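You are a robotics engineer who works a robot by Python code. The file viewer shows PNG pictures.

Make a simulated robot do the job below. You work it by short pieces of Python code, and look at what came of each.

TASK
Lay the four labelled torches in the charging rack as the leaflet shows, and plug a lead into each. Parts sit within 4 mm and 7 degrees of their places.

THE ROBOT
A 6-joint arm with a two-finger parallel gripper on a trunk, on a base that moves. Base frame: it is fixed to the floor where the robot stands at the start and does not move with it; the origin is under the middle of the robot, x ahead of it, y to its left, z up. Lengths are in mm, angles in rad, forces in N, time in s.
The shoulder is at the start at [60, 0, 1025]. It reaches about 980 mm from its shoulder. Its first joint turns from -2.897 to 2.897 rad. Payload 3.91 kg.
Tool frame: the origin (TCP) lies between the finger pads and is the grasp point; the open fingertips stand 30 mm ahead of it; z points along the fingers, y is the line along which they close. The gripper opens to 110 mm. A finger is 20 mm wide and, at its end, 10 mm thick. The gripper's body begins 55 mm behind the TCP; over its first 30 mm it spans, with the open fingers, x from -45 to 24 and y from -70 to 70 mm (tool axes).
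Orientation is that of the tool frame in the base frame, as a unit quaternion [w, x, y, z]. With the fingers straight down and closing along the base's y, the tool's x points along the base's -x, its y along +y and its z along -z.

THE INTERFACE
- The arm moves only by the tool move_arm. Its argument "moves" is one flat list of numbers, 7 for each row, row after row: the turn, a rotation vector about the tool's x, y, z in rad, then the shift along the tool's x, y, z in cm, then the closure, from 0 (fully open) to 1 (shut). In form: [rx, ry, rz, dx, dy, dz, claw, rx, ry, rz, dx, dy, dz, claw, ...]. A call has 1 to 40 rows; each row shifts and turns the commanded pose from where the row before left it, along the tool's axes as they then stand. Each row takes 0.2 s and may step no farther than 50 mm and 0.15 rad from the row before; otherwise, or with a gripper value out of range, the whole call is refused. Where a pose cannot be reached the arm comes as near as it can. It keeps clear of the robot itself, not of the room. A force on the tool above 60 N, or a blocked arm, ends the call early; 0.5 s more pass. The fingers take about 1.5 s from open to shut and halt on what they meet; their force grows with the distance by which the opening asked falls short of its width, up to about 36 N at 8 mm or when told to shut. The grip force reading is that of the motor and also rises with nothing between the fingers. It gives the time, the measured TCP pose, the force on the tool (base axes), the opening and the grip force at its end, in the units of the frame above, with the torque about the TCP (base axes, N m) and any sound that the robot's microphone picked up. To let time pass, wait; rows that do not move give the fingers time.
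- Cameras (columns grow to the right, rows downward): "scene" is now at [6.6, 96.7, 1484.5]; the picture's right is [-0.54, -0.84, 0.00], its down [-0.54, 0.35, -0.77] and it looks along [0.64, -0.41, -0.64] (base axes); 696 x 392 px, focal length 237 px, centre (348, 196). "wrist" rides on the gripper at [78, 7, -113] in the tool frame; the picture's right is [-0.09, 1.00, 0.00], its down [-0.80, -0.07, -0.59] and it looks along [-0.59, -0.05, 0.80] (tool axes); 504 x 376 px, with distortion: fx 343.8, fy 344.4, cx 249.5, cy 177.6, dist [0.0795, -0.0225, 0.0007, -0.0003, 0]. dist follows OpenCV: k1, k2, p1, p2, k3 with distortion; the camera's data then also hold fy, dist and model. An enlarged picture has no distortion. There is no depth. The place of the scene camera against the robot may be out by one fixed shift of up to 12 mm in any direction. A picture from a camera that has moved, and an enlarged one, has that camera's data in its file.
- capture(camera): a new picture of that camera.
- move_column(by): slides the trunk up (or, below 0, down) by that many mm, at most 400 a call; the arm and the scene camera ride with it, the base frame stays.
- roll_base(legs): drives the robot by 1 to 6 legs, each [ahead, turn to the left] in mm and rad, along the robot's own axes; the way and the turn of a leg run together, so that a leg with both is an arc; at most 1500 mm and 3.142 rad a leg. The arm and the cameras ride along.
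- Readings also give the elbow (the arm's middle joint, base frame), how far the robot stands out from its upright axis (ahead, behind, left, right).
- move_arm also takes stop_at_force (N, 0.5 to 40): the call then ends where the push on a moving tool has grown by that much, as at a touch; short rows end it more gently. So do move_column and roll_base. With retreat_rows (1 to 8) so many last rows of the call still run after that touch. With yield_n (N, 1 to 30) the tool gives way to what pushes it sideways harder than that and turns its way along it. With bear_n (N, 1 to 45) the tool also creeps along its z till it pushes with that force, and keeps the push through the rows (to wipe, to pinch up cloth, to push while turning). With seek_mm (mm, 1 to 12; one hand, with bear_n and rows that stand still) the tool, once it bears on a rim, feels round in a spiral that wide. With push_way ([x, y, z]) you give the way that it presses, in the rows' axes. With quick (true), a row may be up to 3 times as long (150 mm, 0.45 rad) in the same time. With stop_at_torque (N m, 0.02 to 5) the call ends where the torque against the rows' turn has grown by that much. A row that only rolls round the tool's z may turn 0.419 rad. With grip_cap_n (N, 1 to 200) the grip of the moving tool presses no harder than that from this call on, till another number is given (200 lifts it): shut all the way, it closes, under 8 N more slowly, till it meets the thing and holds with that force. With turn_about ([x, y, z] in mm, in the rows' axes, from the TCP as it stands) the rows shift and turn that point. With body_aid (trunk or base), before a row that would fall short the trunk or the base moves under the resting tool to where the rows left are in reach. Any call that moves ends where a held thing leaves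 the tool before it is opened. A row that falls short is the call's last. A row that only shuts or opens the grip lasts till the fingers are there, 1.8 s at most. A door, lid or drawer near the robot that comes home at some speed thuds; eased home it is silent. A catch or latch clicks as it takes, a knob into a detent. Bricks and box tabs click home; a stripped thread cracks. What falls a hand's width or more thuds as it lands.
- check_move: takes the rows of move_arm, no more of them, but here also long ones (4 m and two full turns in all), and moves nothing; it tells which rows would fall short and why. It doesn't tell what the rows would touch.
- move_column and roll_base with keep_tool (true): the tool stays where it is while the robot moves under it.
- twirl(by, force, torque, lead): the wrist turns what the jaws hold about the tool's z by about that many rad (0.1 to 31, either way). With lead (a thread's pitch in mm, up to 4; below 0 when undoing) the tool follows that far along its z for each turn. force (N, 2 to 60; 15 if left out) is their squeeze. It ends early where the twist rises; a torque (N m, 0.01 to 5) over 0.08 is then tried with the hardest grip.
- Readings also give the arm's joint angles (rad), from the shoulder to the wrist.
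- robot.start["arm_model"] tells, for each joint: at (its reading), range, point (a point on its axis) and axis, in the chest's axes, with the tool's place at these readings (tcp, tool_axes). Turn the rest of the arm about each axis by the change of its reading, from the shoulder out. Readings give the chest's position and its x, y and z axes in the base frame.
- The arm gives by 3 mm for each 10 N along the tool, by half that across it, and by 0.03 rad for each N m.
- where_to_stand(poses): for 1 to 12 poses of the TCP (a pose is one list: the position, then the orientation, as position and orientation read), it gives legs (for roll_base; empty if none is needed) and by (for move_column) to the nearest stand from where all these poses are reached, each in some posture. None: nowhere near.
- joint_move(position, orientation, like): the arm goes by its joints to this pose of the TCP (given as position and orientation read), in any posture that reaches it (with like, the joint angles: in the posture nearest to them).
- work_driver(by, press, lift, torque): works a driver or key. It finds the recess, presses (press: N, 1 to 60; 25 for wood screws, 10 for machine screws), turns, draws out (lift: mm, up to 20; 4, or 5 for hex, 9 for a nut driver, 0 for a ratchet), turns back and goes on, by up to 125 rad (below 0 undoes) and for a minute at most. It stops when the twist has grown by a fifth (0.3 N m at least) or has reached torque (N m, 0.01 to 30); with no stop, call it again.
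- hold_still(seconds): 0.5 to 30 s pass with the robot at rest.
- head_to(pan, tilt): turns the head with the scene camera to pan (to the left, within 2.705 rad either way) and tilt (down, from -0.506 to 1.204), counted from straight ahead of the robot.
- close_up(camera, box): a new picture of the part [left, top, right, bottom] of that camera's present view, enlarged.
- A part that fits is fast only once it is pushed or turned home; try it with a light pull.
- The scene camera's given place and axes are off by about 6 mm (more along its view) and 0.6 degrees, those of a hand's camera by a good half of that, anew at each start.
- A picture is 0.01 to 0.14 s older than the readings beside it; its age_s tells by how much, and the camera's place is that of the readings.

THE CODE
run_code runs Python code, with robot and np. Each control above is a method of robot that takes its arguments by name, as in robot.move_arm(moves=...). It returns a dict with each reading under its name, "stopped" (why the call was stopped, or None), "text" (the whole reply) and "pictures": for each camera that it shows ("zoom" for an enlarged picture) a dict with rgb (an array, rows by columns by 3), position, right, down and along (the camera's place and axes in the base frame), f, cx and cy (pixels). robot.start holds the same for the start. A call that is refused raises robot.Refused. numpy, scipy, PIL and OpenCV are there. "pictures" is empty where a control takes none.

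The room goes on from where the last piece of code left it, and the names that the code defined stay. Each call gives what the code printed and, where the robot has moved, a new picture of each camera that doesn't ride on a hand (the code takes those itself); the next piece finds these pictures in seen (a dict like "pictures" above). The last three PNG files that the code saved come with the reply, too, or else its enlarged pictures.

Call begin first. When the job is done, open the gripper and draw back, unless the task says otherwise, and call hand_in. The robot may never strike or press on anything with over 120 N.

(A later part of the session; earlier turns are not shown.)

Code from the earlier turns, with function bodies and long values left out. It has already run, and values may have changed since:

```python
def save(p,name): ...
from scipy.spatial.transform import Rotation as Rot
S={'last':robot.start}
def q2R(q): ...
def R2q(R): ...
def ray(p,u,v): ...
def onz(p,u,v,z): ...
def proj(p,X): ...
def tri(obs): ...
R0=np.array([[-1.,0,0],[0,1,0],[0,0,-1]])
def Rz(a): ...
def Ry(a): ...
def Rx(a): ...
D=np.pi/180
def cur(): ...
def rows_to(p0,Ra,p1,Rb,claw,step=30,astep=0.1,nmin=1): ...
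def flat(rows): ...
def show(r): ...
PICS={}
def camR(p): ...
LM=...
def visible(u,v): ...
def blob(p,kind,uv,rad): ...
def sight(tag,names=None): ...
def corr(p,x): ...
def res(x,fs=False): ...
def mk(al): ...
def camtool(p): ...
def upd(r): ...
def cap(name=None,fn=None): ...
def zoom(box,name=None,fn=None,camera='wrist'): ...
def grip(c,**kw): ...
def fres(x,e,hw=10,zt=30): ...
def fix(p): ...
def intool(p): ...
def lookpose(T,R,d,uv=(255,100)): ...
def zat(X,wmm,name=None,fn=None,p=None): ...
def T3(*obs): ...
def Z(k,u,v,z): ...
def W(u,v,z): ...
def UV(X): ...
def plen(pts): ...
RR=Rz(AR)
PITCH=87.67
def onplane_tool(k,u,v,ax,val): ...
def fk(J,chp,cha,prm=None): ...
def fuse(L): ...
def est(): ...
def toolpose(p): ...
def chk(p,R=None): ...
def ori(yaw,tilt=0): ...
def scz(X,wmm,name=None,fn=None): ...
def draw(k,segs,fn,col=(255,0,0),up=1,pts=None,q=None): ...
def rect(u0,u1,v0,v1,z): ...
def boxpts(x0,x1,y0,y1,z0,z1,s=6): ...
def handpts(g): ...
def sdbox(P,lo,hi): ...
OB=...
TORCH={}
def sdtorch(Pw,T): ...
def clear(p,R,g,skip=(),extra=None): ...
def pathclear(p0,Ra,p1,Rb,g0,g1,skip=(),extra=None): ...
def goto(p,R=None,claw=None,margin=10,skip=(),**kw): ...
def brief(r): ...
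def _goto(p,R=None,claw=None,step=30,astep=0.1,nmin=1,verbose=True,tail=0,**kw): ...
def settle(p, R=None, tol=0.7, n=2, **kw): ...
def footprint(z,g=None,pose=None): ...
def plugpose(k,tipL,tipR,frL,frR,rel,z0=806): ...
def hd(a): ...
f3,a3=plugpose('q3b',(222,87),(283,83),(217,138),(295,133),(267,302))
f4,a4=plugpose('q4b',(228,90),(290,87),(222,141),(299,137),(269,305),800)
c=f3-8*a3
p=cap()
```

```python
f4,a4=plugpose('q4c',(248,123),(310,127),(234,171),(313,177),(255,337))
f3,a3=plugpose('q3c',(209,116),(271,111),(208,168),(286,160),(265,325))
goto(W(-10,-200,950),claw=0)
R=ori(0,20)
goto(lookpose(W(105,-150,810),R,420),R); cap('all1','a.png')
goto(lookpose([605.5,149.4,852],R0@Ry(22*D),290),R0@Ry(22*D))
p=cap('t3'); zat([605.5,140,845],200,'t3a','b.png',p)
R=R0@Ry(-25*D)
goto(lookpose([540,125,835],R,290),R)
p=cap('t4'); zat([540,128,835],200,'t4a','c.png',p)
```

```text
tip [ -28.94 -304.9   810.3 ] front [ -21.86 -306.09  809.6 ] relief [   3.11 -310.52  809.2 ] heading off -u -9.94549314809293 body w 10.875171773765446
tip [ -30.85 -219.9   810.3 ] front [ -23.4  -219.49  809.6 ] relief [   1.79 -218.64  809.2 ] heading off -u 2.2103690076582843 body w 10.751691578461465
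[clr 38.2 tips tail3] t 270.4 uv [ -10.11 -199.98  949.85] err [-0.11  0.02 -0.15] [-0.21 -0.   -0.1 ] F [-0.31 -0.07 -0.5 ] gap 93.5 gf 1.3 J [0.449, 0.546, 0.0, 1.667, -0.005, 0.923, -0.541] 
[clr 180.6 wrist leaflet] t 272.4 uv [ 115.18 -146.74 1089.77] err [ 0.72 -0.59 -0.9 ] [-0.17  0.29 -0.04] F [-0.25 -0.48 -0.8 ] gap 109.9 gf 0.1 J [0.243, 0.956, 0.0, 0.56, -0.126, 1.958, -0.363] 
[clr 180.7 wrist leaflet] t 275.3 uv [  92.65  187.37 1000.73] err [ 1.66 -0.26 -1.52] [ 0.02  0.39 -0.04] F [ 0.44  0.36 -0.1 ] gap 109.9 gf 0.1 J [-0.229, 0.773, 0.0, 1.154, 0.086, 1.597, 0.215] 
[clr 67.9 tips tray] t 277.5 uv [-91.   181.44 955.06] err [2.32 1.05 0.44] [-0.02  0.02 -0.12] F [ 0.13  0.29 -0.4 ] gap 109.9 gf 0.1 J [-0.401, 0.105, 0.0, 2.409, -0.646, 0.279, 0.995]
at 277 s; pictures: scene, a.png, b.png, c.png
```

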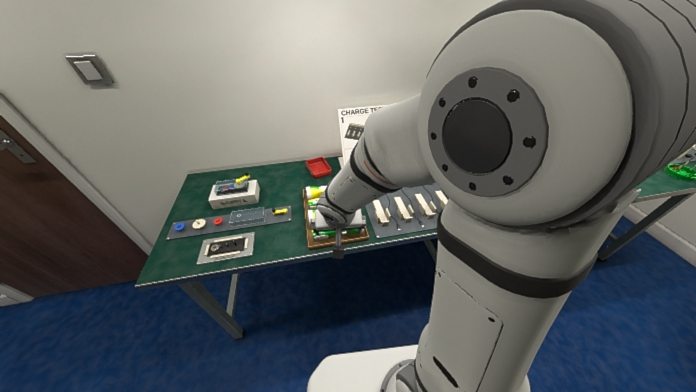

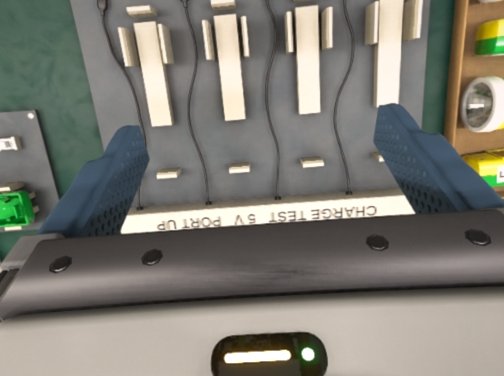

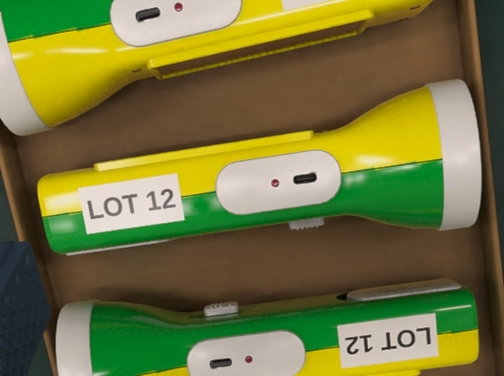

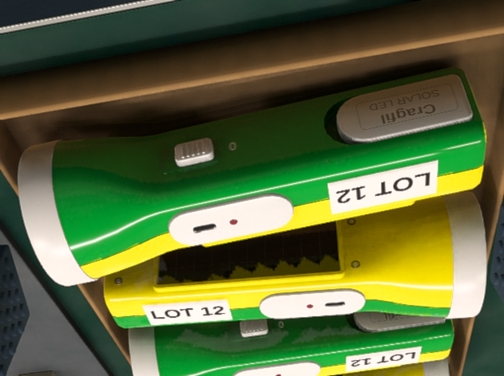

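```python
goto([520,130,990],R0@Ry(-5*D))
R=Rz(90*D)@R0@Ry(-5*D)
goto(lookpose([605,140,845],R,290),R)
p=cap('t5'); zat([605.5,140,845],230,'t5a','a.png',p)
R=Rz(0*D)@R0@Ry(22*D)
goto(lookpose([540,128,845],R,290),R)
p=cap('t6'); zat([540,128,845],200,'t6a','b.png',p)
R=Rz(-90*D)@R0@Ry(-5*D)
goto(lookpose([540,128,845],R,290),R)
p=cap('t7'); zat([540,128,845],230,'t7a','c.png',p)
```

```text
[clr 109.3 tips left] t 278.7 uv [-18.93 177.13 989.08] err [ 0.54  0.65 -0.92] [ 0.12  0.34 -0.1 ] F [ 0.87 -0.38  0.2 ] gap 109.9 gf 0.1 J [-0.286, 0.291, 0.0, 1.96, -0.028, 0.812, 0.305] 
[clr 196.2 tips leaflet] t 282.3 uv [ 60.33 132.96 989.79] err [0.64 1.38 0.28] [-0.06  0.37 -0.07] F [-0.3   0.03 -0.9 ] gap 109.9 gf 0.0 J [-0.14, 0.48, 0.0, 1.66, 0.101, 0.998, -1.485] 
[clr 197.5 tips leaflet] t 286.2 uv [ 24.61 173.19 994.85] err [ 0.82  0.76 -0.4 ] [-0.15  0.31 -0.47] F [0.33 0.27 0.2 ] gap 109.9 gf 0.1 J [-0.22, 0.597, 0.0, 1.491, 0.084, 1.436, 0.201] 
[clr 249.3 tips leaflet] t 290.1 uv [  8.98 219.18 989.93] err [ 2.32 -0.38  0.41] [-0.18  0.03 -0.62] F [-0.17  0.32 -0.2 ] gap 109.9 gf 0.0 J [-0.38, 0.417, 0.0, 1.763, -0.098, 0.998, 2.016]
at 290 s; pictures: scene, a.png, b.png, c.png
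```

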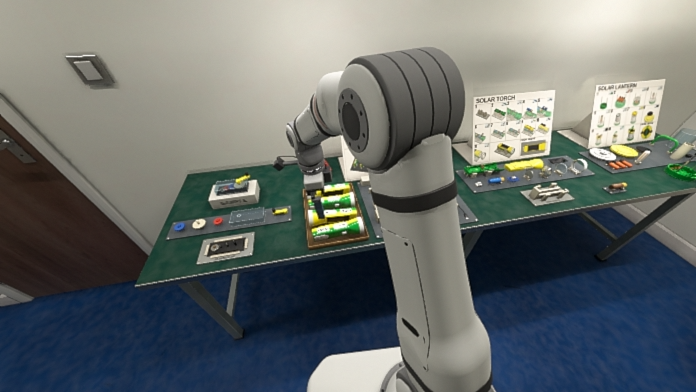

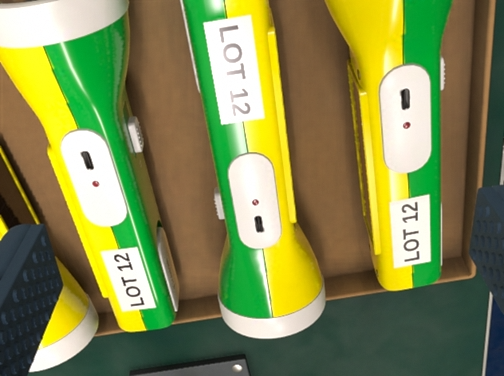

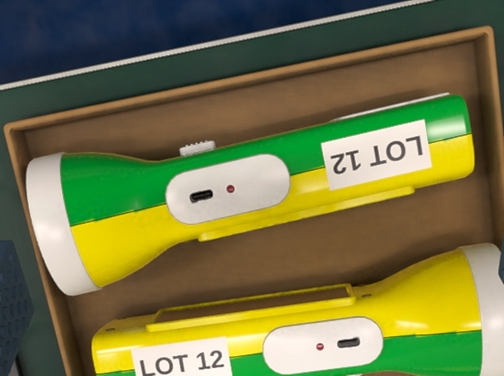

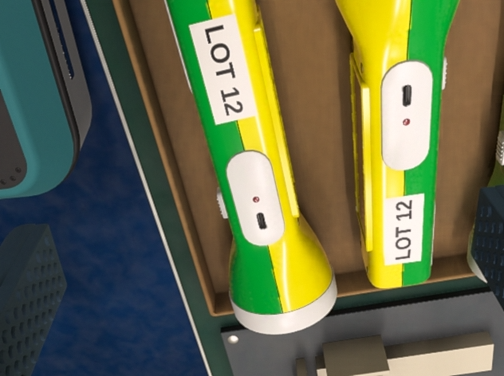

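```python
led1,e=T3(('t4a',233,222),('t6a',230,188),('t7a',256,199),('t5a',407,125)); print('led',led1,e)
port1,e=T3(('t4a',205,228),('t6a',201,196),('t7a',263,220),('t5a',405,99)); print('port',port1,e)
ring1,e=T3(('t4a',79,264),('t6a',71,226),('t7a',283,312)); print('ring',ring1,e)
tail1,e=T3(('t4a',484,172),('t6a',471,133),('t5a',412,287)); print('tail',tail1,e)
print('panel end',T3(('t6a',289,173),('t7a',247,152),('t5a',408,172),('t4a',293,210)))
print('label',T3(('t6a',322,144),('t7a',219,125),('t4a',328,182),('t5a',430,196)),T3(('t6a',425,119),('t7a',188,26),('t4a',438,160),('t5a',430,263)))
print('label',T3(('t6a',331,191),('t7a',256,118),('t5a',389,201)),T3(('t6a',430,167),('t7a',235,16),('t5a',393,268)))
print('--- torch 2')
led2,e=T3(('t3a',275,183),('t6a',320,346),('t7a',406,122),('t5a',255,202)); print('led',led2,e)
port2,e=T3(('t3a',305,178),('t6a',348,342),('t7a',407,95),('t5a',259,224)); print('port',port2,e)
ring2,e=T3(('t3a',443,160),('t5a',272,316)); print('ring',ring2,e)
tail2,e=T3(('t3a',44,218),('t7a',403,284)); print('tail',tail2,e)
for nm,u,v,z in [('ring far L',428,82,832),('ring far R',444,231,832),('front L',464,79,832),('front R',477,228,832),('front top',482,152,858),('tail L',38,178,830),('tail R',50,253,830),('solar0',95,164,844),('solar1',312,131,844),('switch0',290,229,834),('switch1',324,226,834),('body R mid',230,233,838),('body L',322,134,838),('cover',70,256,836),('cover1',165,243,836)]:
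    X=Z('t3a',u,v,z); ax=ring2-tail2; ax[2]=0; ax/=np.linalg.norm(ax); lf=np.cross([0,0,1],ax); print(nm,np.array([(X-tail2)@ax,(X-tail2)@lf]))
for X in (led2,port2,ring2): print((X-tail2)@ax,(X-tail2)@lf,X[2])
```

```text
led [539.93 119.51 852.03] [0.16 0.34 0.74 0.63]
port [541.93 108.26 852.26] [0.34 0.31 0.98 0.84]
ring [548.28  58.13 860.03] [0.19 0.46 0.54]
tail [528.17 212.01 847.38] [1.05 0.6  1.38]
panel end (array([537.31, 142.36, 850.75]), array([1.2 , 1.54, 0.73, 0.37]))
label (array([526.65, 155.59, 849.2 ]), array([0.4 , 1.81, 0.78, 1.21])) (array([521.14, 194.97, 847.81]), array([0.32, 0.59, 0.44, 0.33]))
label (array([544.11, 157.16, 849.68]), array([1.14, 0.57, 0.7 ])) (array([539.25, 196.46, 848.04]), array([0.41, 0.45, 0.1 ]))
--- torch 2
led [605.12 149.56 852.11] [0.23 0.44 0.57 0.25]
port [604.33 161.06 852.53] [0.32 0.29 0.86 0.33]
ring [601.56 211.81 859.46] [0.15 0.15]
tail [611.54  56.28 844.68] [0.62 0.62]
ring far L [158.35  29.77]
ring far R [159.42 -29.2 ]
front L [172.39  28.76]
front R [172.91 -29.95]
front top [170.53   0.55]
tail L [-3.94 16.67]
tail R [ -5.77 -14.45]
solar0 [24.22 18.12]
solar1 [110.23  17.76]
switch0 [ 96.57 -18.96]
switch1 [110.59 -19.79]
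body R mid [ 72.11 -16.66]
body L [114.23  16.27]
cover [  4.28 -16.48]
cover1 [ 44.62 -16.95]
93.49634141892264 0.4334055729365469 852.1084817541503
105.02487585135653 0.4873952829288934 852.5296669028567
155.85018977994835 3.6126487110984425e-16 859.457952997704
at 290 s; pictures: none, as the robot has not moved
```

```python
print('head stop base',UV(Z('k3b',129,90,806)),UV(Z('k3b',300,60,806)),UV(Z('k2c',191,248,806)),UV(Z('k2c',251,241,806)))
print('head chamfer low',UV(T3(('k3b',121,125),('k2c',191,296))[0]),UV(T3(('k3b',305,91),('k2c',257,290))[0]))
print('tail base outer',UV(Z('k2b',221,79,806)),UV(Z('k2b',317,62,806)),'base inner',UV(Z('k1a',283,74,806)),UV(Z('k1b',328,95,806)), UV(Z('q3',440,243,806)),UV(Z('q3',431,188,806)))
print('walls base near end: slot1 L',UV(Z('k2a',253,120,806)),UV(Z('k2a',271,117,806)),'R',UV(Z('k2a',422,89,806)),UV(Z('k2a',439,86,806)))
print('slot2 L',UV(Z('k2b',203,155,806)),'R',UV(Z('k2b',359,126,806)),UV(Z('k2b',377,123,806)))
print('wall chamfer low',UV(T3(('k1a',440,98),('k2a',445,156))[0]), UV(T3(('k1b',208,171),('k2b',212,220))[0]),UV(T3(('k1b',354,143),('k2b',358,192))[0]))
zat([530,205,830],70,'t7b','a.png'); zat([548,52,835],90,'t7c','b.png')
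```

```text
head stop base [180.   -98.87 806.  ] [180.18 -74.9  806.  ] [179.86 -98.56 806.  ] [180.25 -75.64 806.  ]
head chamfer low [180.01 -98.87 827.39] [179.77 -74.76 828.35]
tail base outer [  0.42 -99.4  806.  ] [  0.64 -75.69 806.  ] base inner [  5.59 -11.49 806.  ] [  5.81 -75.72 806.  ] [   5.32 -164.04  806.  ] [  -0.55 -163.81  806.  ]
walls base near end: slot1 L [ 19.37 -22.32 806.  ] [ 19.42 -17.85 806.  ] R [ 19.08  18.86 806.  ] [ 19.09  22.91 806.  ]
slot2 L [  19.85 -110.67  806.  ] R [ 19.45 -69.53 806.  ] [ 19.51 -64.91 806.  ]
wall chamfer low [ 18.73  17.9  834.65] [  19.2 -104.9  834.6] [ 18.96 -69.68 833.59]
at 290 s; pictures: a.png, b.png
```

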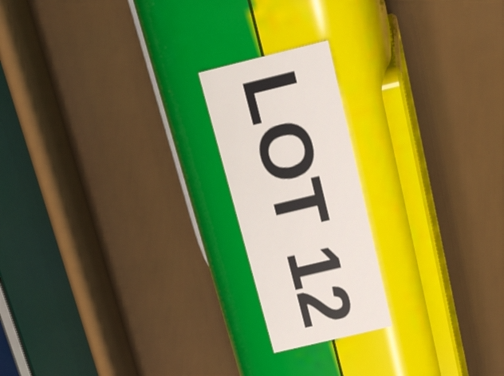

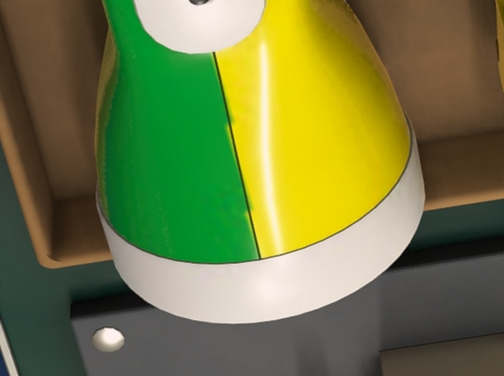

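```python
c1,e=T3(('t6a',5,127),('t7a',213,317)); print(c1,e)
c2,e=T3(('t6a',490,27),('t5a',476,277)); print(c2,e)
zr=(c1[2]+c2[2])/2
print('inner',Z('t6a',14,131,zr),Z('t6a',484,36,zr),'rear',Z('t2a',160,311,zr),Z('t2a',465,259,zr))
R=R0@Ry(22*D)
goto([600,150,1000],Rz(-30*D)@R0@Ry(10*D))
goto(lookpose([674,128,845],R,290),R); p=cap(); zat([674,130,845],200,'t8a','a.png',p)
R=R0@Ry(15*D)
goto(lookpose([740,145,845],R,290),R); p=cap(); zat([740,147,845],200,'t9a','b.png',p)
```

```text
[507.58  27.48 824.91] [0.35 0.35]
[487.09 226.62 823.84] [0.72 0.72]
inner [509.11  30.82 824.37] [490.9  224.43 824.37] rear [792.6   54.26 824.37] [773.62 255.16 824.37]
[clr 228.3 tips leaflet] t 292.8 uv [ 63.48 188.4  998.68] err [ 1.43 -0.54 -1.32] [ 0.28  0.34 -0.68] F [ 0.49 -0.15 -0.3 ] gap 109.9 gf 0.2 J [-0.223, 0.56, 0.0, 1.506, 0.134, 1.211, 0.703] 
[clr 124.6 wrist leaflet] t 294.4 uv [158.58 157.94 992.99] err [ 1.38 -1.99 -2.27] [-0.05  0.25 -0.52] F [-0.25  0.53  0.3 ] gap 109.9 gf 0.1 J [-0.176, 1.0, 0.0, 0.744, 0.07, 1.78, 0.187] 
[clr 103.9 wrist leaflet] t 295.2 uv [207.98 168.31 994.21] err [ 1.89 -4.12 -2.78] [-0.07  0.29 -0.38] F [0.36 0.67 0.7 ] gap 109.9 gf 0.1 J [-0.192, 1.204, 0.0, 0.305, 0.054, 1.894, 0.209]
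at 295 s; pictures: scene, a.png, b.png
```

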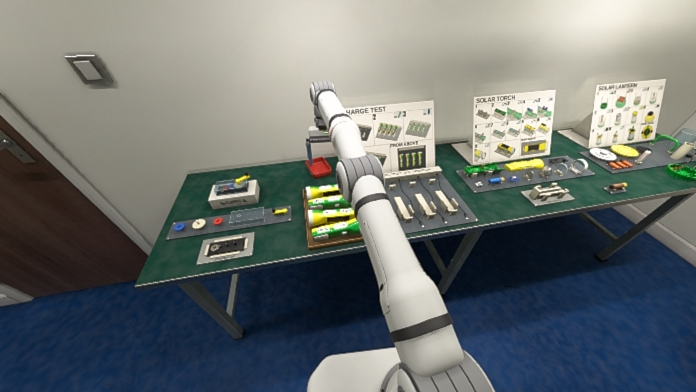

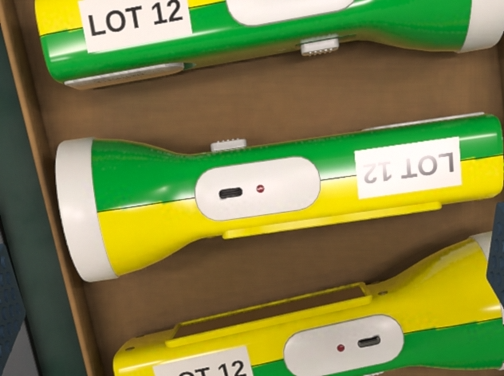

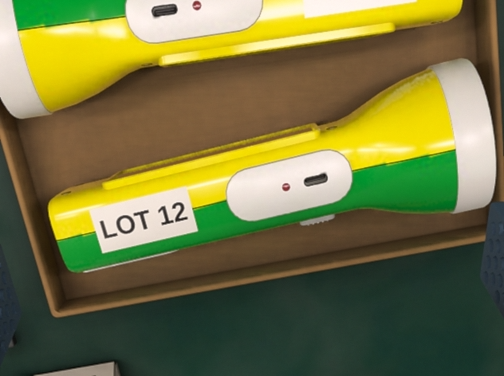

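```python
TW,TH,TR,TL,TC0,TC1=18.5,23.2,29.7,171.5,112,156
def tframe(led,ring,tail,pitch=2.6):
    ax=ring-tail; yaw=np.arctan2(ax[1],ax[0]); R=Rz(yaw)@Ry(-pitch*D)
    h=Rz(yaw)[:,1]; lat=np.mean([led@h,ring@h,tail@h]); led=led+h*(lat-led@h)
    return led-R@np.array([93.6,0,23.2]),R
led3=Z('t8a',260,188,852.1); led4=Z('t9a',286,187,852.1)
print(led3,LM['L3'],led4,LM['L4'])
TORCH['T1']=tframe((led1+LM['L1']*[1,1,0]+[0,0,852])/2,ring1,Z('t6a',471,133,846.5))
TORCH['T2']=tframe(led2,ring2,Z('t3a',44,218,846.5))
TORCH['T3']=tframe((led3+LM['L3'])/2,Z('t8a',97,211,859.7),Z('t8a',502,153,846.5))
TORCH['T4']=tframe((led4+LM['L4'])/2,Z('t9a',455,152,859.7),Z('t9a',56,240,846.5))
for k,(o,R) in TORCH.items(): print(k,o,np.arctan2(R[1,0],R[0,0])/D)
def tsegs(T):
    o,R=T; a=np.linspace(0,2*np.pi,40)
    s=[np.stack([np.full(40,x),29.5*np.cos(a),29.5*np.sin(a)],1) for x in (157,171.5)]
    s+=[np.array([[0,0,22.3],[115,0,22.3],[157,0,29.5]]),np.array([[0,-16,-22.3],[0,16,-22.3],[0,16,22.3],[0,-16,22.3],[0,-16,-22.3]]),np.array([[0,16,0],[115,16,0]]),np.array([[0,-16,0],[115,-16,0]])]
    s+=[np.array([[100.6,-1.7,23],[109.6,-1.7,23],[109.6,1.7,23],[100.6,1.7,23],[100.6,-1.7,23]])]
    return [x@R.T+o for x in s]
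allsegs=sum([tsegs(T) for T in TORCH.values()],[])
draw('t6a',allsegs,'a.png',up=2); draw('t5a',allsegs,'b.png',up=2); draw('t9a',allsegs,'c.png',up=2)
del OB['tray']
def ubox(pts,z0,z1):
    U=np.array([UV(np.r_[p[:2],0]) for p in pts]); return (U[:,0].min(),U[:,1].min(),z0),(U[:,0].max(),U[:,1].max(),z1)
print([UV(np.array([x,y,0])) for x,y in [(509.1,30.8),(490.9,224.4),(792.6,54.3),(773.6,255.2)]])
```

```text
[674.61 132.76 852.1 ] [674.62 133.08 852.02] [740.62 160.04 852.1 ] [740.23 160.24 852.27]
T1 [527.94 211.12 824.59] -82.4450103838811
T2 [610.8   57.28 824.69] 93.44452150658537
T3 [670.37 225.27 824.64] -87.45328732602586
T4 [753.62  68.63 824.76] 97.93959902481083
[array([-39.57,  78.73,   0.  ]), array([-39.64, 273.19,   0.  ]), array([244.88,  75.7 ,   0.  ]), array([244.7 , 277.49,   0.  ])]
at 295 s; pictures: a.png, b.png, c.png
```

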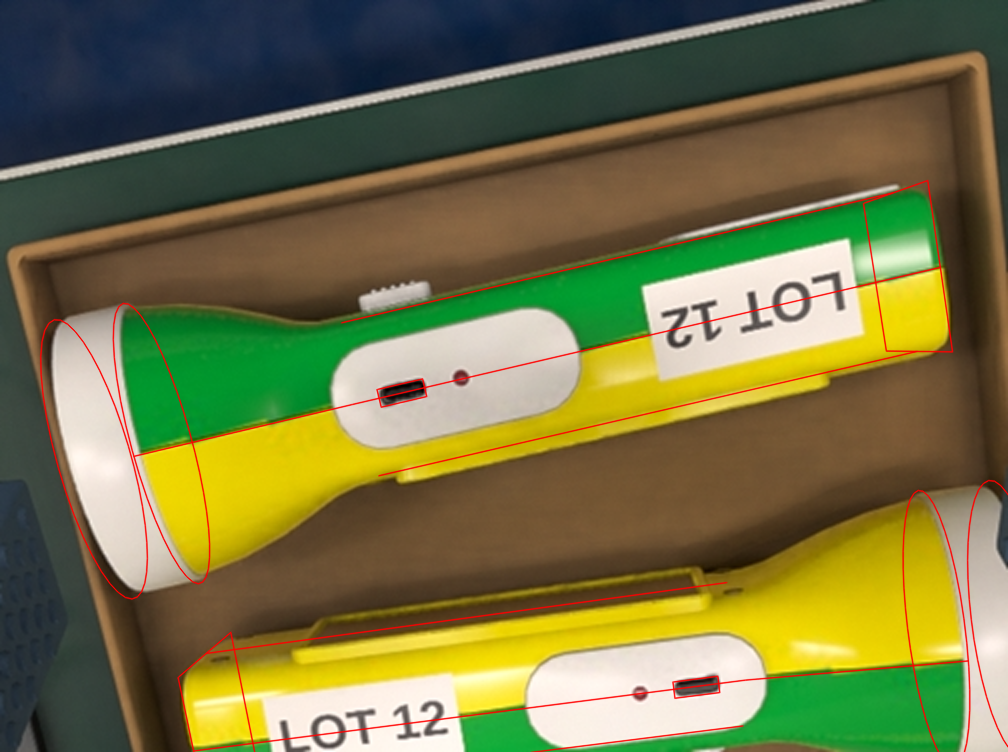

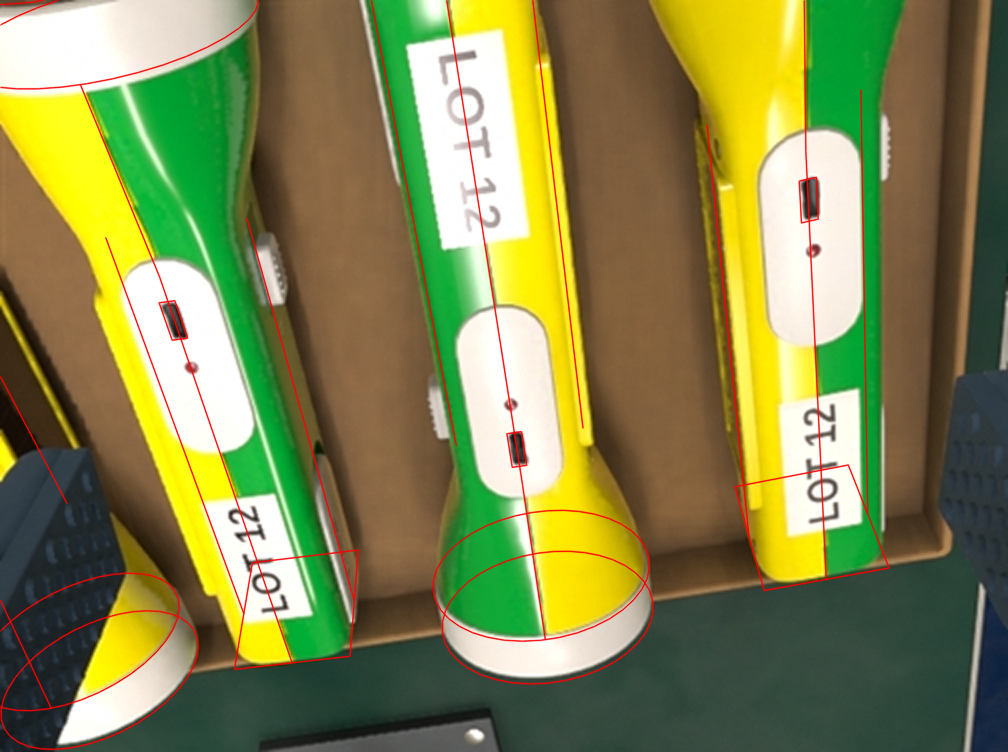

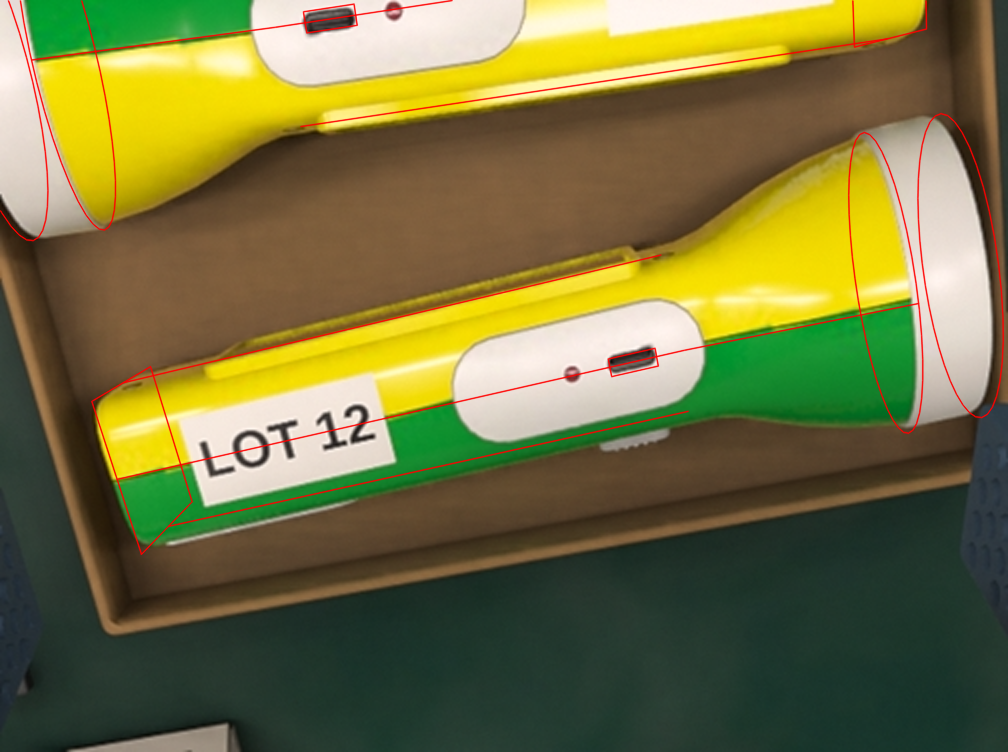

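```python
TL=170.5
OB['trayF']=((-43,72,800),(-38.5,280,825)); OB['trayB']=((240,72,800),(246,280,825)); OB['trayR']=((-43,72,800),(246,80,825)); OB['trayL']=((-43,272,800),(246,280,825))
GP=np.array([76,1.0,16.])
def grasp_of(T): o,R=T; return o+R@GP, R@R0
a_=np.linspace(0,2*np.pi,30)
tpts=np.r_[boxpts(0,115,-17,18,-22.3,22.3),np.concatenate([np.stack([np.full(30,x),r*np.cos(a_),r*np.sin(a_)],1) for x,r in ((130,24),(143,27.5),(157,29.5),(164,29.5),(170,29.5))])]
HELD_T=(tpts-GP)@R0
def hover_torch(k):
    gp,gR=grasp_of(TORCH[k])
    p,R=S['cmd']
    goto([gp[0],gp[1],960],gR,claw=0.6); grip(0.6)
    settle(gp+[0,0,50],gR,step=12,margin=3)
    p=cap(); o,Rt=TORCH[k]; zat(o+Rt@[70,0,20],130,'hv',None,p)
    draw('hv',tsegs(TORCH[k])+footprint(845),'a.png',up=2)
    print(clear(gp,gR,44),clear(gp,gR,44,skip=(k,)))
goto([640,140,990],Rz(-40*D)@R0)
hover_torch('T1')
```

```text
[clr 102.6 tips T4] t 297.2 uv [102.58 174.1  988.83] err [ 1.64 -1.15 -1.17] [-0.05 -0.   -0.32] F [-0.51 -0.05  0.1 ] gap 109.9 gf 0.1 J [-0.236, 0.59, 0.0, 1.473, -0.002, 1.079, 0.941] 
[clr 77.2 tips T2] t 299.3 uv [  2.2  181.63 960.29] err [2.31 0.22 0.29] [-0.01  0.17 -0.67] F [0.31 0.07 0.7 ] gap 74.0 gf 0.2 J [-0.297, 0.414, 0.0, 1.862, -0.058, 0.878, 1.784] 
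t 301.6 pos [541.8, 136.6, 960.2] q [0.016, 0.663, 0.749, -0.016] F [0.0, -0.1, -0.1] T [0.02, -0.01, 0.01] gap 45.1 gf 0.1 stop None
[clr 13.1 tips T1] t 303.3 uv [  1.46 181.63 893.46] err [ 1.56  0.22 -0.56] [-0.04  0.36 -0.72] F [-0.04  0.61  0.5 ] gap 43.8 gf 0.1 J [-0.297, 0.52, 0.0, 1.909, -0.066, 0.728, 1.798] 
t 303.8 uv [  0.84 182.27 894.  ] err [ 0.95  0.86 -0.02] [-0.11 -0.26 -0.22] F [-0.16 -0.69 -0.1 ] gap 43.8 gf 0.0 J [-0.298, 0.515, 0.0, 1.916, -0.073, 0.716, 1.796] 
t 304.2 uv [ -0.76 181.07 893.75] err [-0.65 -0.34 -0.27] [0.01 0.29 0.41] F [0.13 0.29 0.3 ] gap 43.8 gf 0.0 J [-0.297, 0.515, 0.0, 1.918, -0.068, 0.723, 1.78] 
(np.float64(2.4999999999999716), 'tips', 'T1') (np.float64(5.568255475405444), 'tips', 'trayF')
at 304 s; pictures: scene, a.png
```

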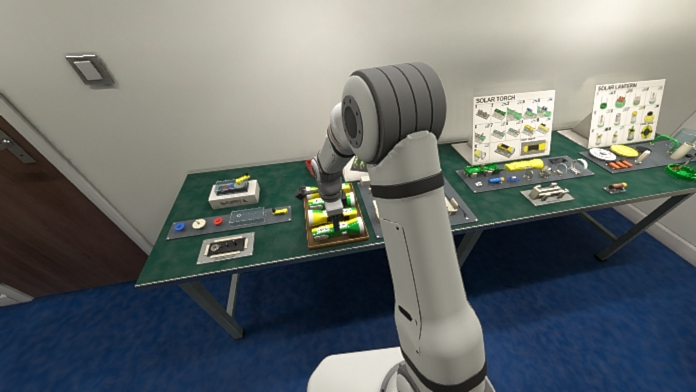

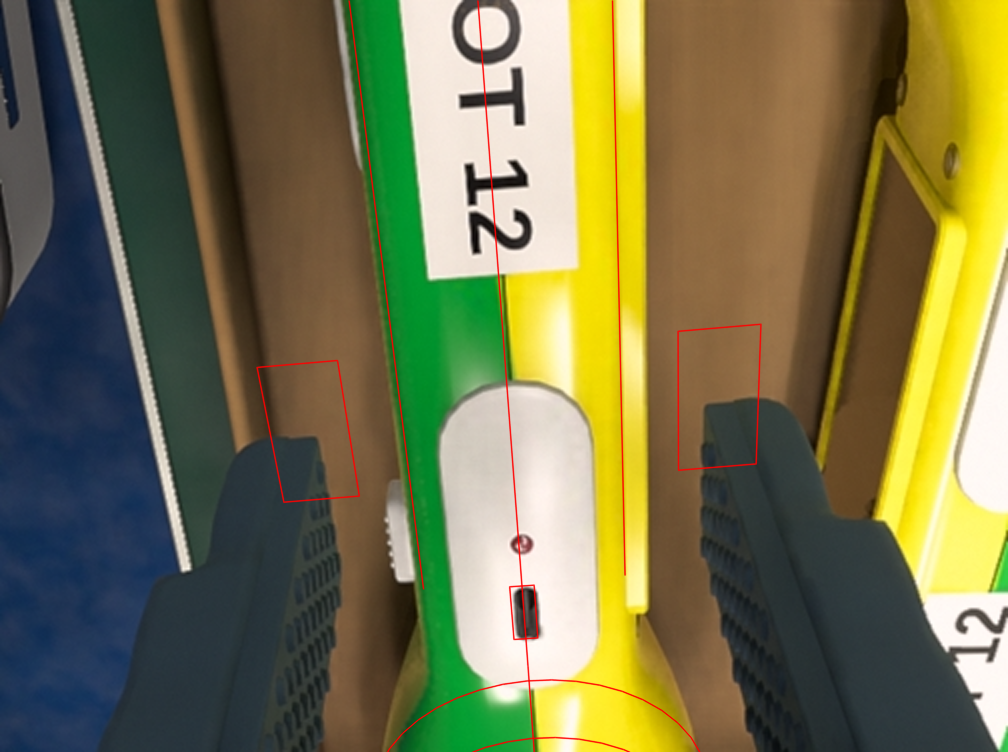

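```python
def ledfind(k,X,q=None):
    p=PICS[k]; q=fix(p) if q is None else q; uv=proj(q,X); dist=(X-q['position'])@q['along']
    return blob(p,'L',uv,1.5*p['f']/dist),uv
T_IN=(-R0.T@GP,R0.T)
def pick_torch(k):
    gp,gR=grasp_of(TORCH[k])
    r=goto(gp,gR,step=4,stop_at_force=4,margin=1.5,tail=1)
    assert not r['stopped']
    grip(1.0,grip_cap_n=25)
    r=upd(robot.hold_still(seconds=0.5)); print('F gripped',r['mean force'])
    del TORCH[k]
    goto(gp+[0,0,25],step=4,margin=2)
    r=upd(robot.hold_still(seconds=1)); print('F lifted',r['mean force'],r['ft_torque'],r['finger_gap'])
    S['held']=HELD_T
    goto(gp+[0,0,105],step=15,margin=2)
def inhand():
    p=cap('ih'); z=zoom([160,0,360,150],'iha'); z=zoom([190,110,330,215],'ihb')
    draw('iha',tsegs(T_IN),'a.png',up=2,q=intool('iha')); draw('ihb',tsegs(T_IN),'b.png',up=2,q=intool('ihb'))
    X=T_IN[0]+T_IN[1]@[93.6,0,23.2]; b,uv=ledfind('ihb',X,intool('ihb')); print(b,uv)
    if b: print('LED in tool',onz(intool('ihb'),b[1],b[2],X[2]),'expected',X)
pick_torch('T1'); inhand()
```

```text
[clr 2.4 tips T1] t 307.2 uv [ -1.28 180.84 844.17] err [-1.18 -0.57  0.15] [0.03 0.28 0.37] F [ 0.13  0.29 -0.5 ] gap 43.8 gf 0.1 J [-0.297, 0.604, 0.0, 1.936, -0.077, 0.616, 1.792] 
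t 308.7 pos [537.9, 135.8, 843.6] q [0.015, 0.656, 0.754, -0.016] F [0.1, 0.3, 1.8] T [0.03, 0.02, 0.0] gap 33.7 gf 24.2 stop None
F gripped [-0.15, -0.04, 0.56]
[clr 10.7 tips trayF] t 310.9 uv [ -1.61 180.4  870.56] err [-1.5  -1.01  1.54] [0.06 0.26 0.31] F [-0.63 -0.24 -1.3 ] gap 33.7 gf 24.1 J [-0.295, 0.555, 0.0, 1.93, -0.07, 0.67, 1.784] 
F lifted [0.11, -0.03, -1.11] [0.05, 0.01, -0.01] 33.7
[clr 10.6 held trayR] t 313.6 uv [ -1.37 180.15 949.45] err [-1.26 -1.26  0.42] [-0.03  0.36  0.35] F [ 0.12  0.19 -1.5 ] gap 33.7 gf 24.3 J [-0.295, 0.424, 0.0, 1.881, -0.058, 0.85, 1.766] 
(np.float64(9.454579809345205), 263.6650485436893, 362.2923408845739, 16.41649627685547, 23.284435272216797) [256.19 368.08]
LED in tool [-16.76  -0.05  -7.2 ] expected [-17.6  -1.   -7.2]
at 314 s; pictures: scene, a.png, b.png
```

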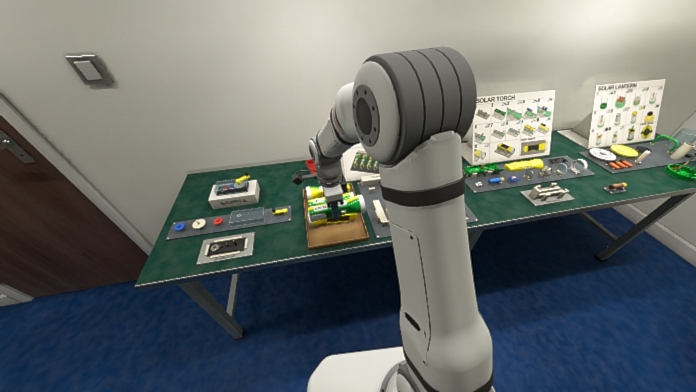

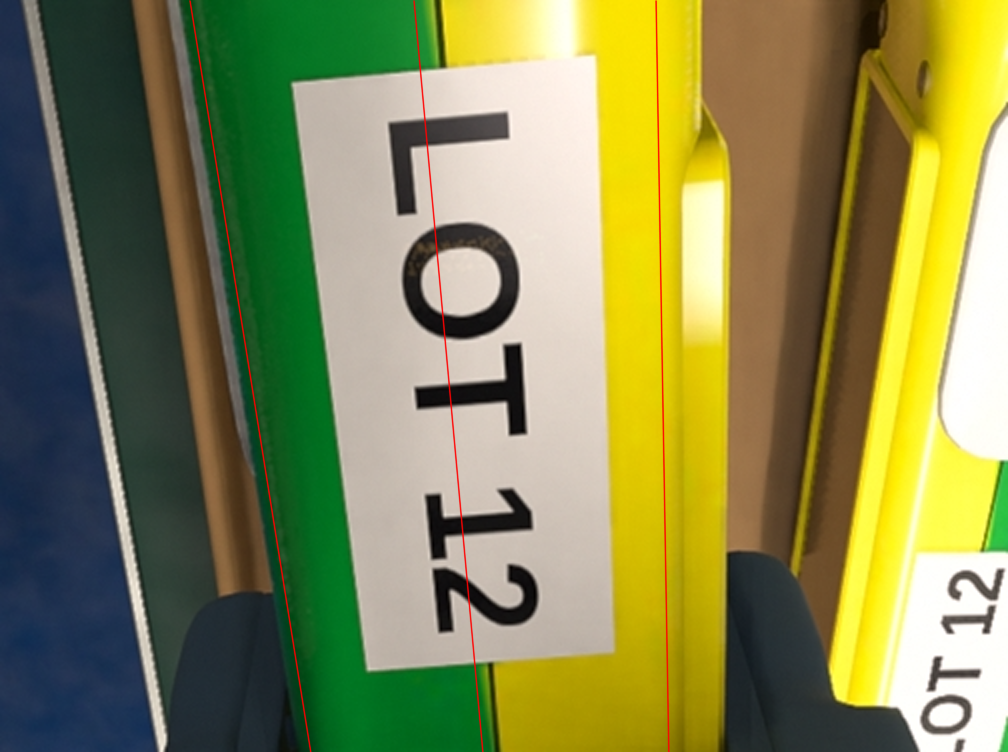

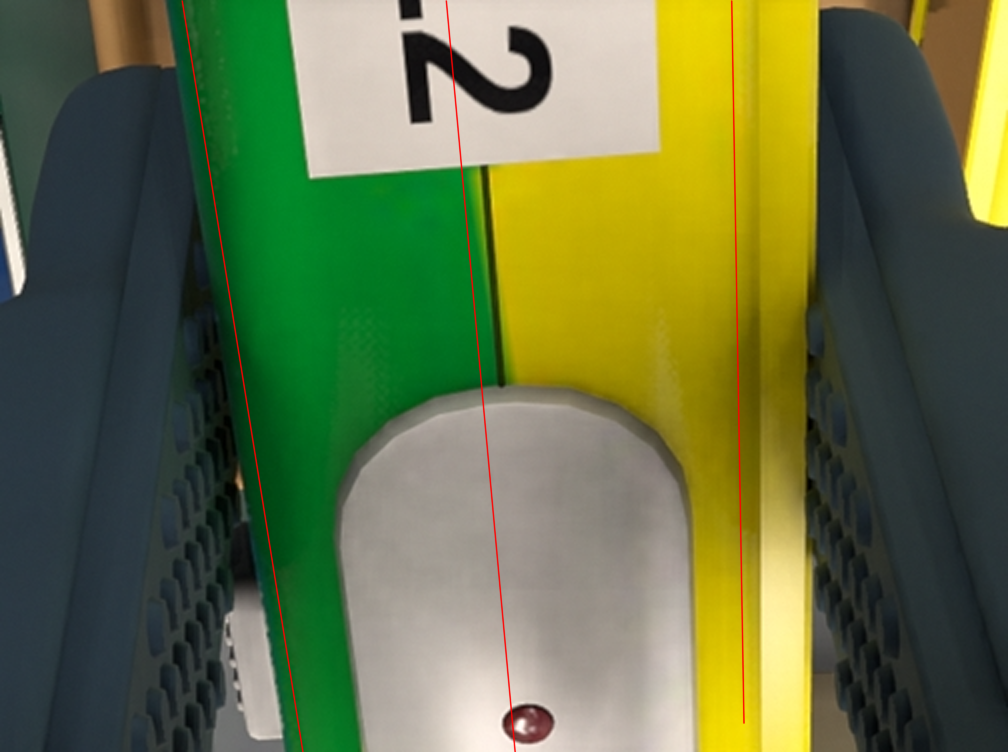

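```python
GP=np.array([76,0.0,16.]); T_IN=(-R0.T@GP,R0.T)
racksegs=[]
for i in range(4):
    v=-PITCH*i
    racksegs+=[rect(0,3,v-12,v+12,831.7),rect(18.8,56.8,v+20,v+23,837.5),rect(18.8,56.8,v-20,v-23,837.5),rect(182,185.3,v-12,v+12,831.7)]
def carry(i,s):
    v=-PITCH*(i-1); u=7.8+s
    p,R=S['cmd']
    mid=Rot.from_matrix(R.T@ori(0)).as_rotvec()
    goto([min(p[0],650),60,955],R@Rot.from_rotvec(mid*0.5).as_matrix(),step=20,astep=0.08)
    goto(W(u,v,945),ori(0),step=25,astep=0.08)
    settle(W(u,v,884),ori(0),step=10,margin=3,tol=0.5,n=3)
    p=cap('pl'); zat(W(35,v,840),100,'pla',None,p); draw('pla',racksegs,'a.png',up=2)
carry(4,76.8)
```

```text
[clr 66.4 held T2] t 316.0 uv [ -7.16 105.2  955.98] err [0.1  0.17 0.98] [0.   0.19 0.13] F [ 0.33  0.27 -1.5 ] gap 33.7 gf 24.1 J [-0.134, 0.377, 0.0, 1.936, -0.031, 0.822, 0.824] 
[clr 71.1 held T2] t 319.7 uv [  84.61 -261.6   946.56] err [0.01 1.41 1.56] [ 0.06  0.18 -0.11] F [-0.44 -0.46 -0.8 ] gap 33.7 gf 24.5 J [0.456, 0.829, 0.0, 1.161, 0.0, 1.155, -0.548] 
[clr 6.6 held head4] t 321.5 uv [  85.64 -262.92  884.51] err [1.04 0.09 0.51] [ 0.08  0.21 -0.19] F [ 0.23  0.28 -2.1 ] gap 33.7 gf 24.4 J [0.457, 0.899, 0.0, 1.203, 0.0, 1.044, -0.548] 
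t 322.0 uv [  85.65 -263.32  883.59] err [ 1.05 -0.31 -0.41] [0.1  0.35 0.32] F [-0.72 -0.23 -1.  ] gap 33.7 gf 24.8 J [0.457, 0.901, 0.0, 1.201, -0.002, 1.044, -0.555] 
t 322.5 uv [  83.03 -263.12  884.32] err [-1.57 -0.11  0.32] [-0.07 -0.24  0.32] F [-0.63 -0.34 -0.8 ] gap 33.7 gf 24.3 J [0.459, 0.892, 0.0, 1.218, 0.002, 1.028, -0.559] 
t 323.2 uv [  84.73 -262.21  883.83] err [ 0.13  0.8  -0.17] [ 0.   -0.21 -0.17] F [ 0.83  0.32 -1.3 ] gap 33.7 gf 24.0 J [0.457, 0.894, 0.0, 1.215, 0.002, 1.03, -0.548]
at 323 s; pictures: scene, a.png
```

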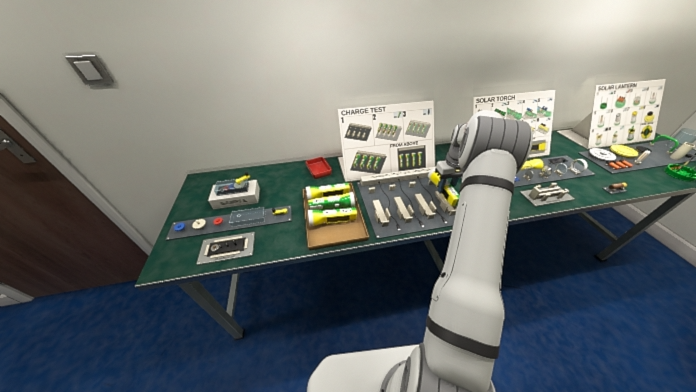

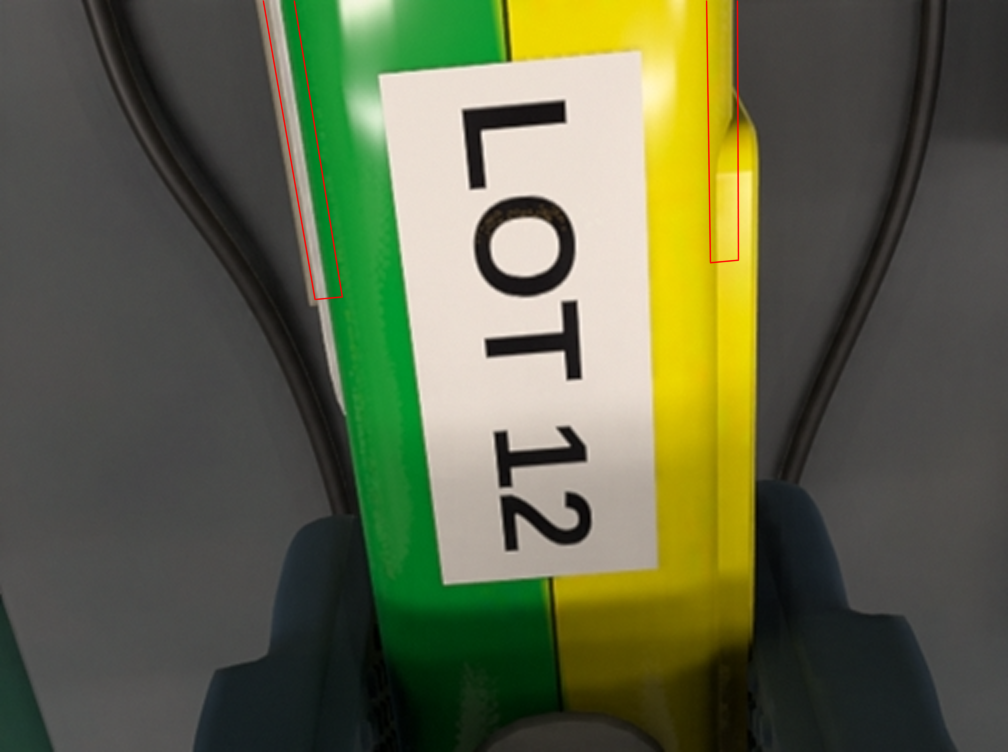

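```python
def lower_torch(i,s,dv=0,du=0):
    v=-PITCH*(i-1)+dv; u=7.8+s+du
    S['held']=None
    goto(W(u,v,882),ori(0),step=2,margin=1)
    r=goto(W(u,v,853),ori(0),step=1.5,stop_at_force=4,margin=1)
    r=upd(robot.hold_still(seconds=0.6)); print('F',RR.T@np.array(r['mean force']),'T',RR.T@np.array(r['ft_torque'])); cap(); print(UV(est()[0]))
lower_torch(4,76.8,dv=-0.9,du=0.3)
p=cap('pl','b.png'); zat(W(35,-263,840),100,'pla',None,p); draw('pla',racksegs,'a.png',up=2)
```

```text
[clr 23.3 tips wr4] t 323.9 uv [  84.85 -262.47  881.39] err [-0.05  1.44 -0.61] [ 0.02 -0.19 -0.17] F [-0.74 -0.43 -1.5 ] gap 33.7 gf 24.6 J [0.457, 0.899, 0.0, 1.213, 0.002, 1.028, -0.548] 
[clr 6.4 tips bed4] t 328.1 uv [  85.33 -262.79  855.32] err [0.43 1.12 2.32] [-0.08 -0.11 -0.19] F [-0.63 -0.24  2.  ] gap 33.7 gf 24.0 J [0.457, 0.934, 0.0, 1.22, 0.0, 0.986, -0.548] 
F [-0.05 -0.12  1.92] T [-0.02  0.02 -0.02]
[  85.05 -263.52  855.04]
at 329 s; pictures: scene, b.png, a.png
```

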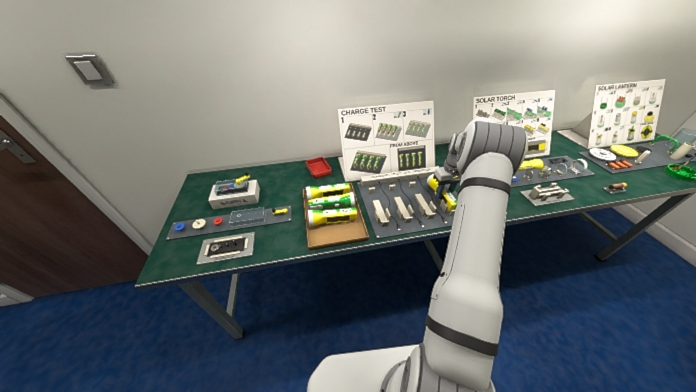

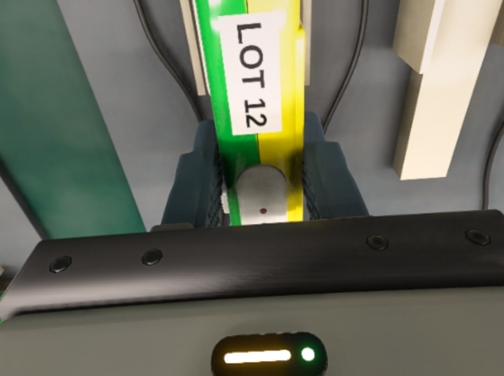

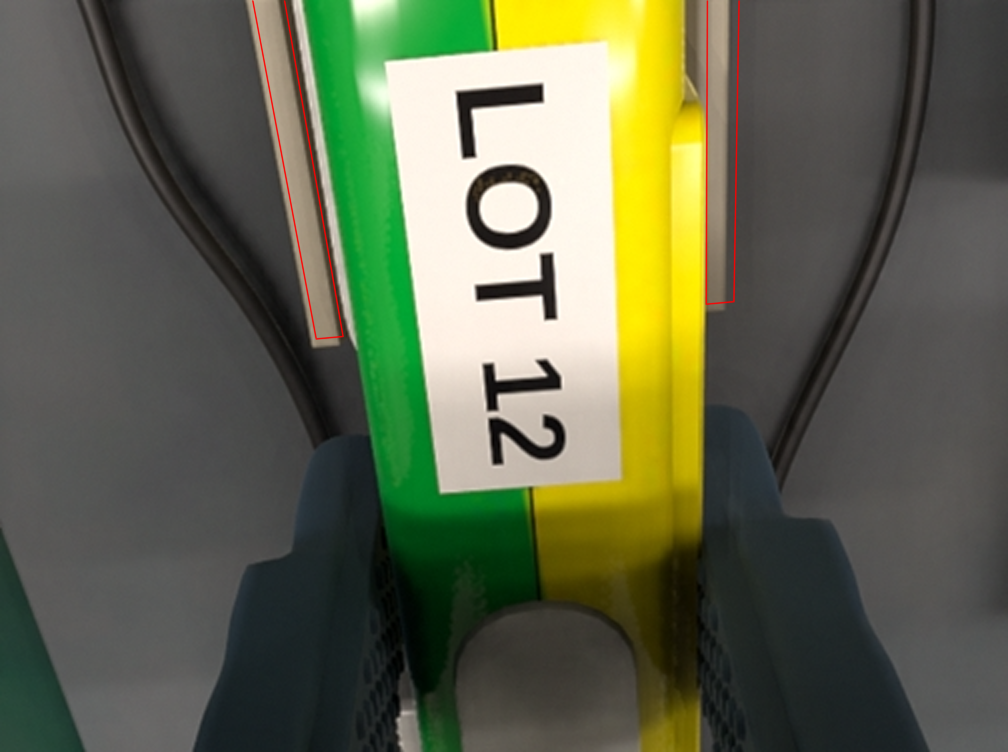

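```python
def release_torch(i):
    grip(0.6)
    p,R=S['cmd']; goto(p+[0,0,20],step=5,margin=1); goto(p+[0,0,95],step=20,margin=1)
    TORCH['R%d'%i]=(W(7.8,-PITCH*(i-1),839.3),RR.copy())
    R=ori(0,15)
    goto(lookpose(W(90,-PITCH*(i-1),850),R,320),R,claw=0.0)
    p=cap(); zat(W(90,-PITCH*(i-1),850),260,'rt%d'%i,None,p); draw('rt%d'%i,tsegs(TORCH['R%d'%i])+racksegs,'b.png',up=2)
release_torch(4)
goto([620,60,980],Rz(45*D)@R0)
hover_torch('T2')
```

```text
t 330.0 pos [663.5, -299.1, 853.5] q [0.001, -0.045, 0.999, -0.001] F [-0.7, 0.1, 0.5] T [0.0, 0.01, -0.01] gap 43.5 gf 0.1 stop None
[clr 14.6 tips bed4] t 331.1 uv [  85.09 -263.36  873.8 ] err [0.19 0.55 0.8 ] [-0.12 -0.08 -0.22] F [-0.72 -0.23 -0.5 ] gap 43.5 gf 0.0 J [0.457, 0.909, 0.0, 1.215, -0.002, 1.016, -0.546] 
[clr 21.7 tips wl4] t 332.4 uv [  85.09 -263.4   949.66] err [0.19 0.51 1.66] [-0.15 -0.13 -0.17] F [-0.16 -0.59  0.2 ] gap 43.5 gf 0.1 J [0.457, 0.826, 0.0, 1.157, -0.002, 1.155, -0.548] 
[clr 61.8 tips R4] t 333.5 uv [  89.58 -259.27 1034.37] err [-0.76  1.31  2.74] [-0.09 -0.31 -0.25] F [ 0.18 -0.22 -0.2 ] gap 109.8 gf 0.0 J [0.412, 0.958, 0.0, 0.691, -0.126, 1.716, -0.506] 
[clr 92.9 tips T3] t 336.5 uv [ 74.68  98.78 979.69] err [ 1.11  1.32 -0.31] [-0.15 -0.26 -0.36] F [-0.45  0.54  1.  ] gap 109.8 gf 0.1 J [-0.11, 0.52, 0.0, 1.621, -0.003, 0.995, -0.668] 
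[clr 76.8 tips T3] t 338.7 uv [ 67.91 171.96 959.86] err [ 1.25  1.19 -0.14] [-0.1   0.03 -0.18] F [-0.75  0.57 -0.5 ] gap 46.6 gf 0.2 J [-0.223, 0.541, 0.0, 1.648, 0.054, 0.946, -1.436] 
t 340.0 pos [607.8, 134.2, 958.6] q [-0.014, 0.727, -0.686, -0.016] F [1.2, 0.4, -0.2] T [0.01, 0.02, 0.0] gap 43.7 gf 0.1 stop None
[clr 13.2 tips T2] t 341.7 uv [ 68.68 170.93 894.05] err [ 2.02  0.16 -0.06] [-0.1   0.08 -0.14] F [-0.35 -0.57  0.5 ] gap 43.7 gf 0.0 J [-0.222, 0.634, 0.0, 1.693, 0.061, 0.81, -1.449] 
t 342.2 uv [ 66.78 170.94 894.22] err [0.12 0.17 0.1 ] [-0.1   0.06 -0.2 ] F [ 0.28 -0.23  0.7 ] gap 43.7 gf 0.1 J [-0.222, 0.628, 0.0, 1.7, 0.061, 0.808, -1.447] 
(np.float64(3.4999999999999076), 'tips', 'T2') (np.float64(11.492465359067737), 'fingers', 'T3')
at 342 s; pictures: scene, b.png, a.png
```

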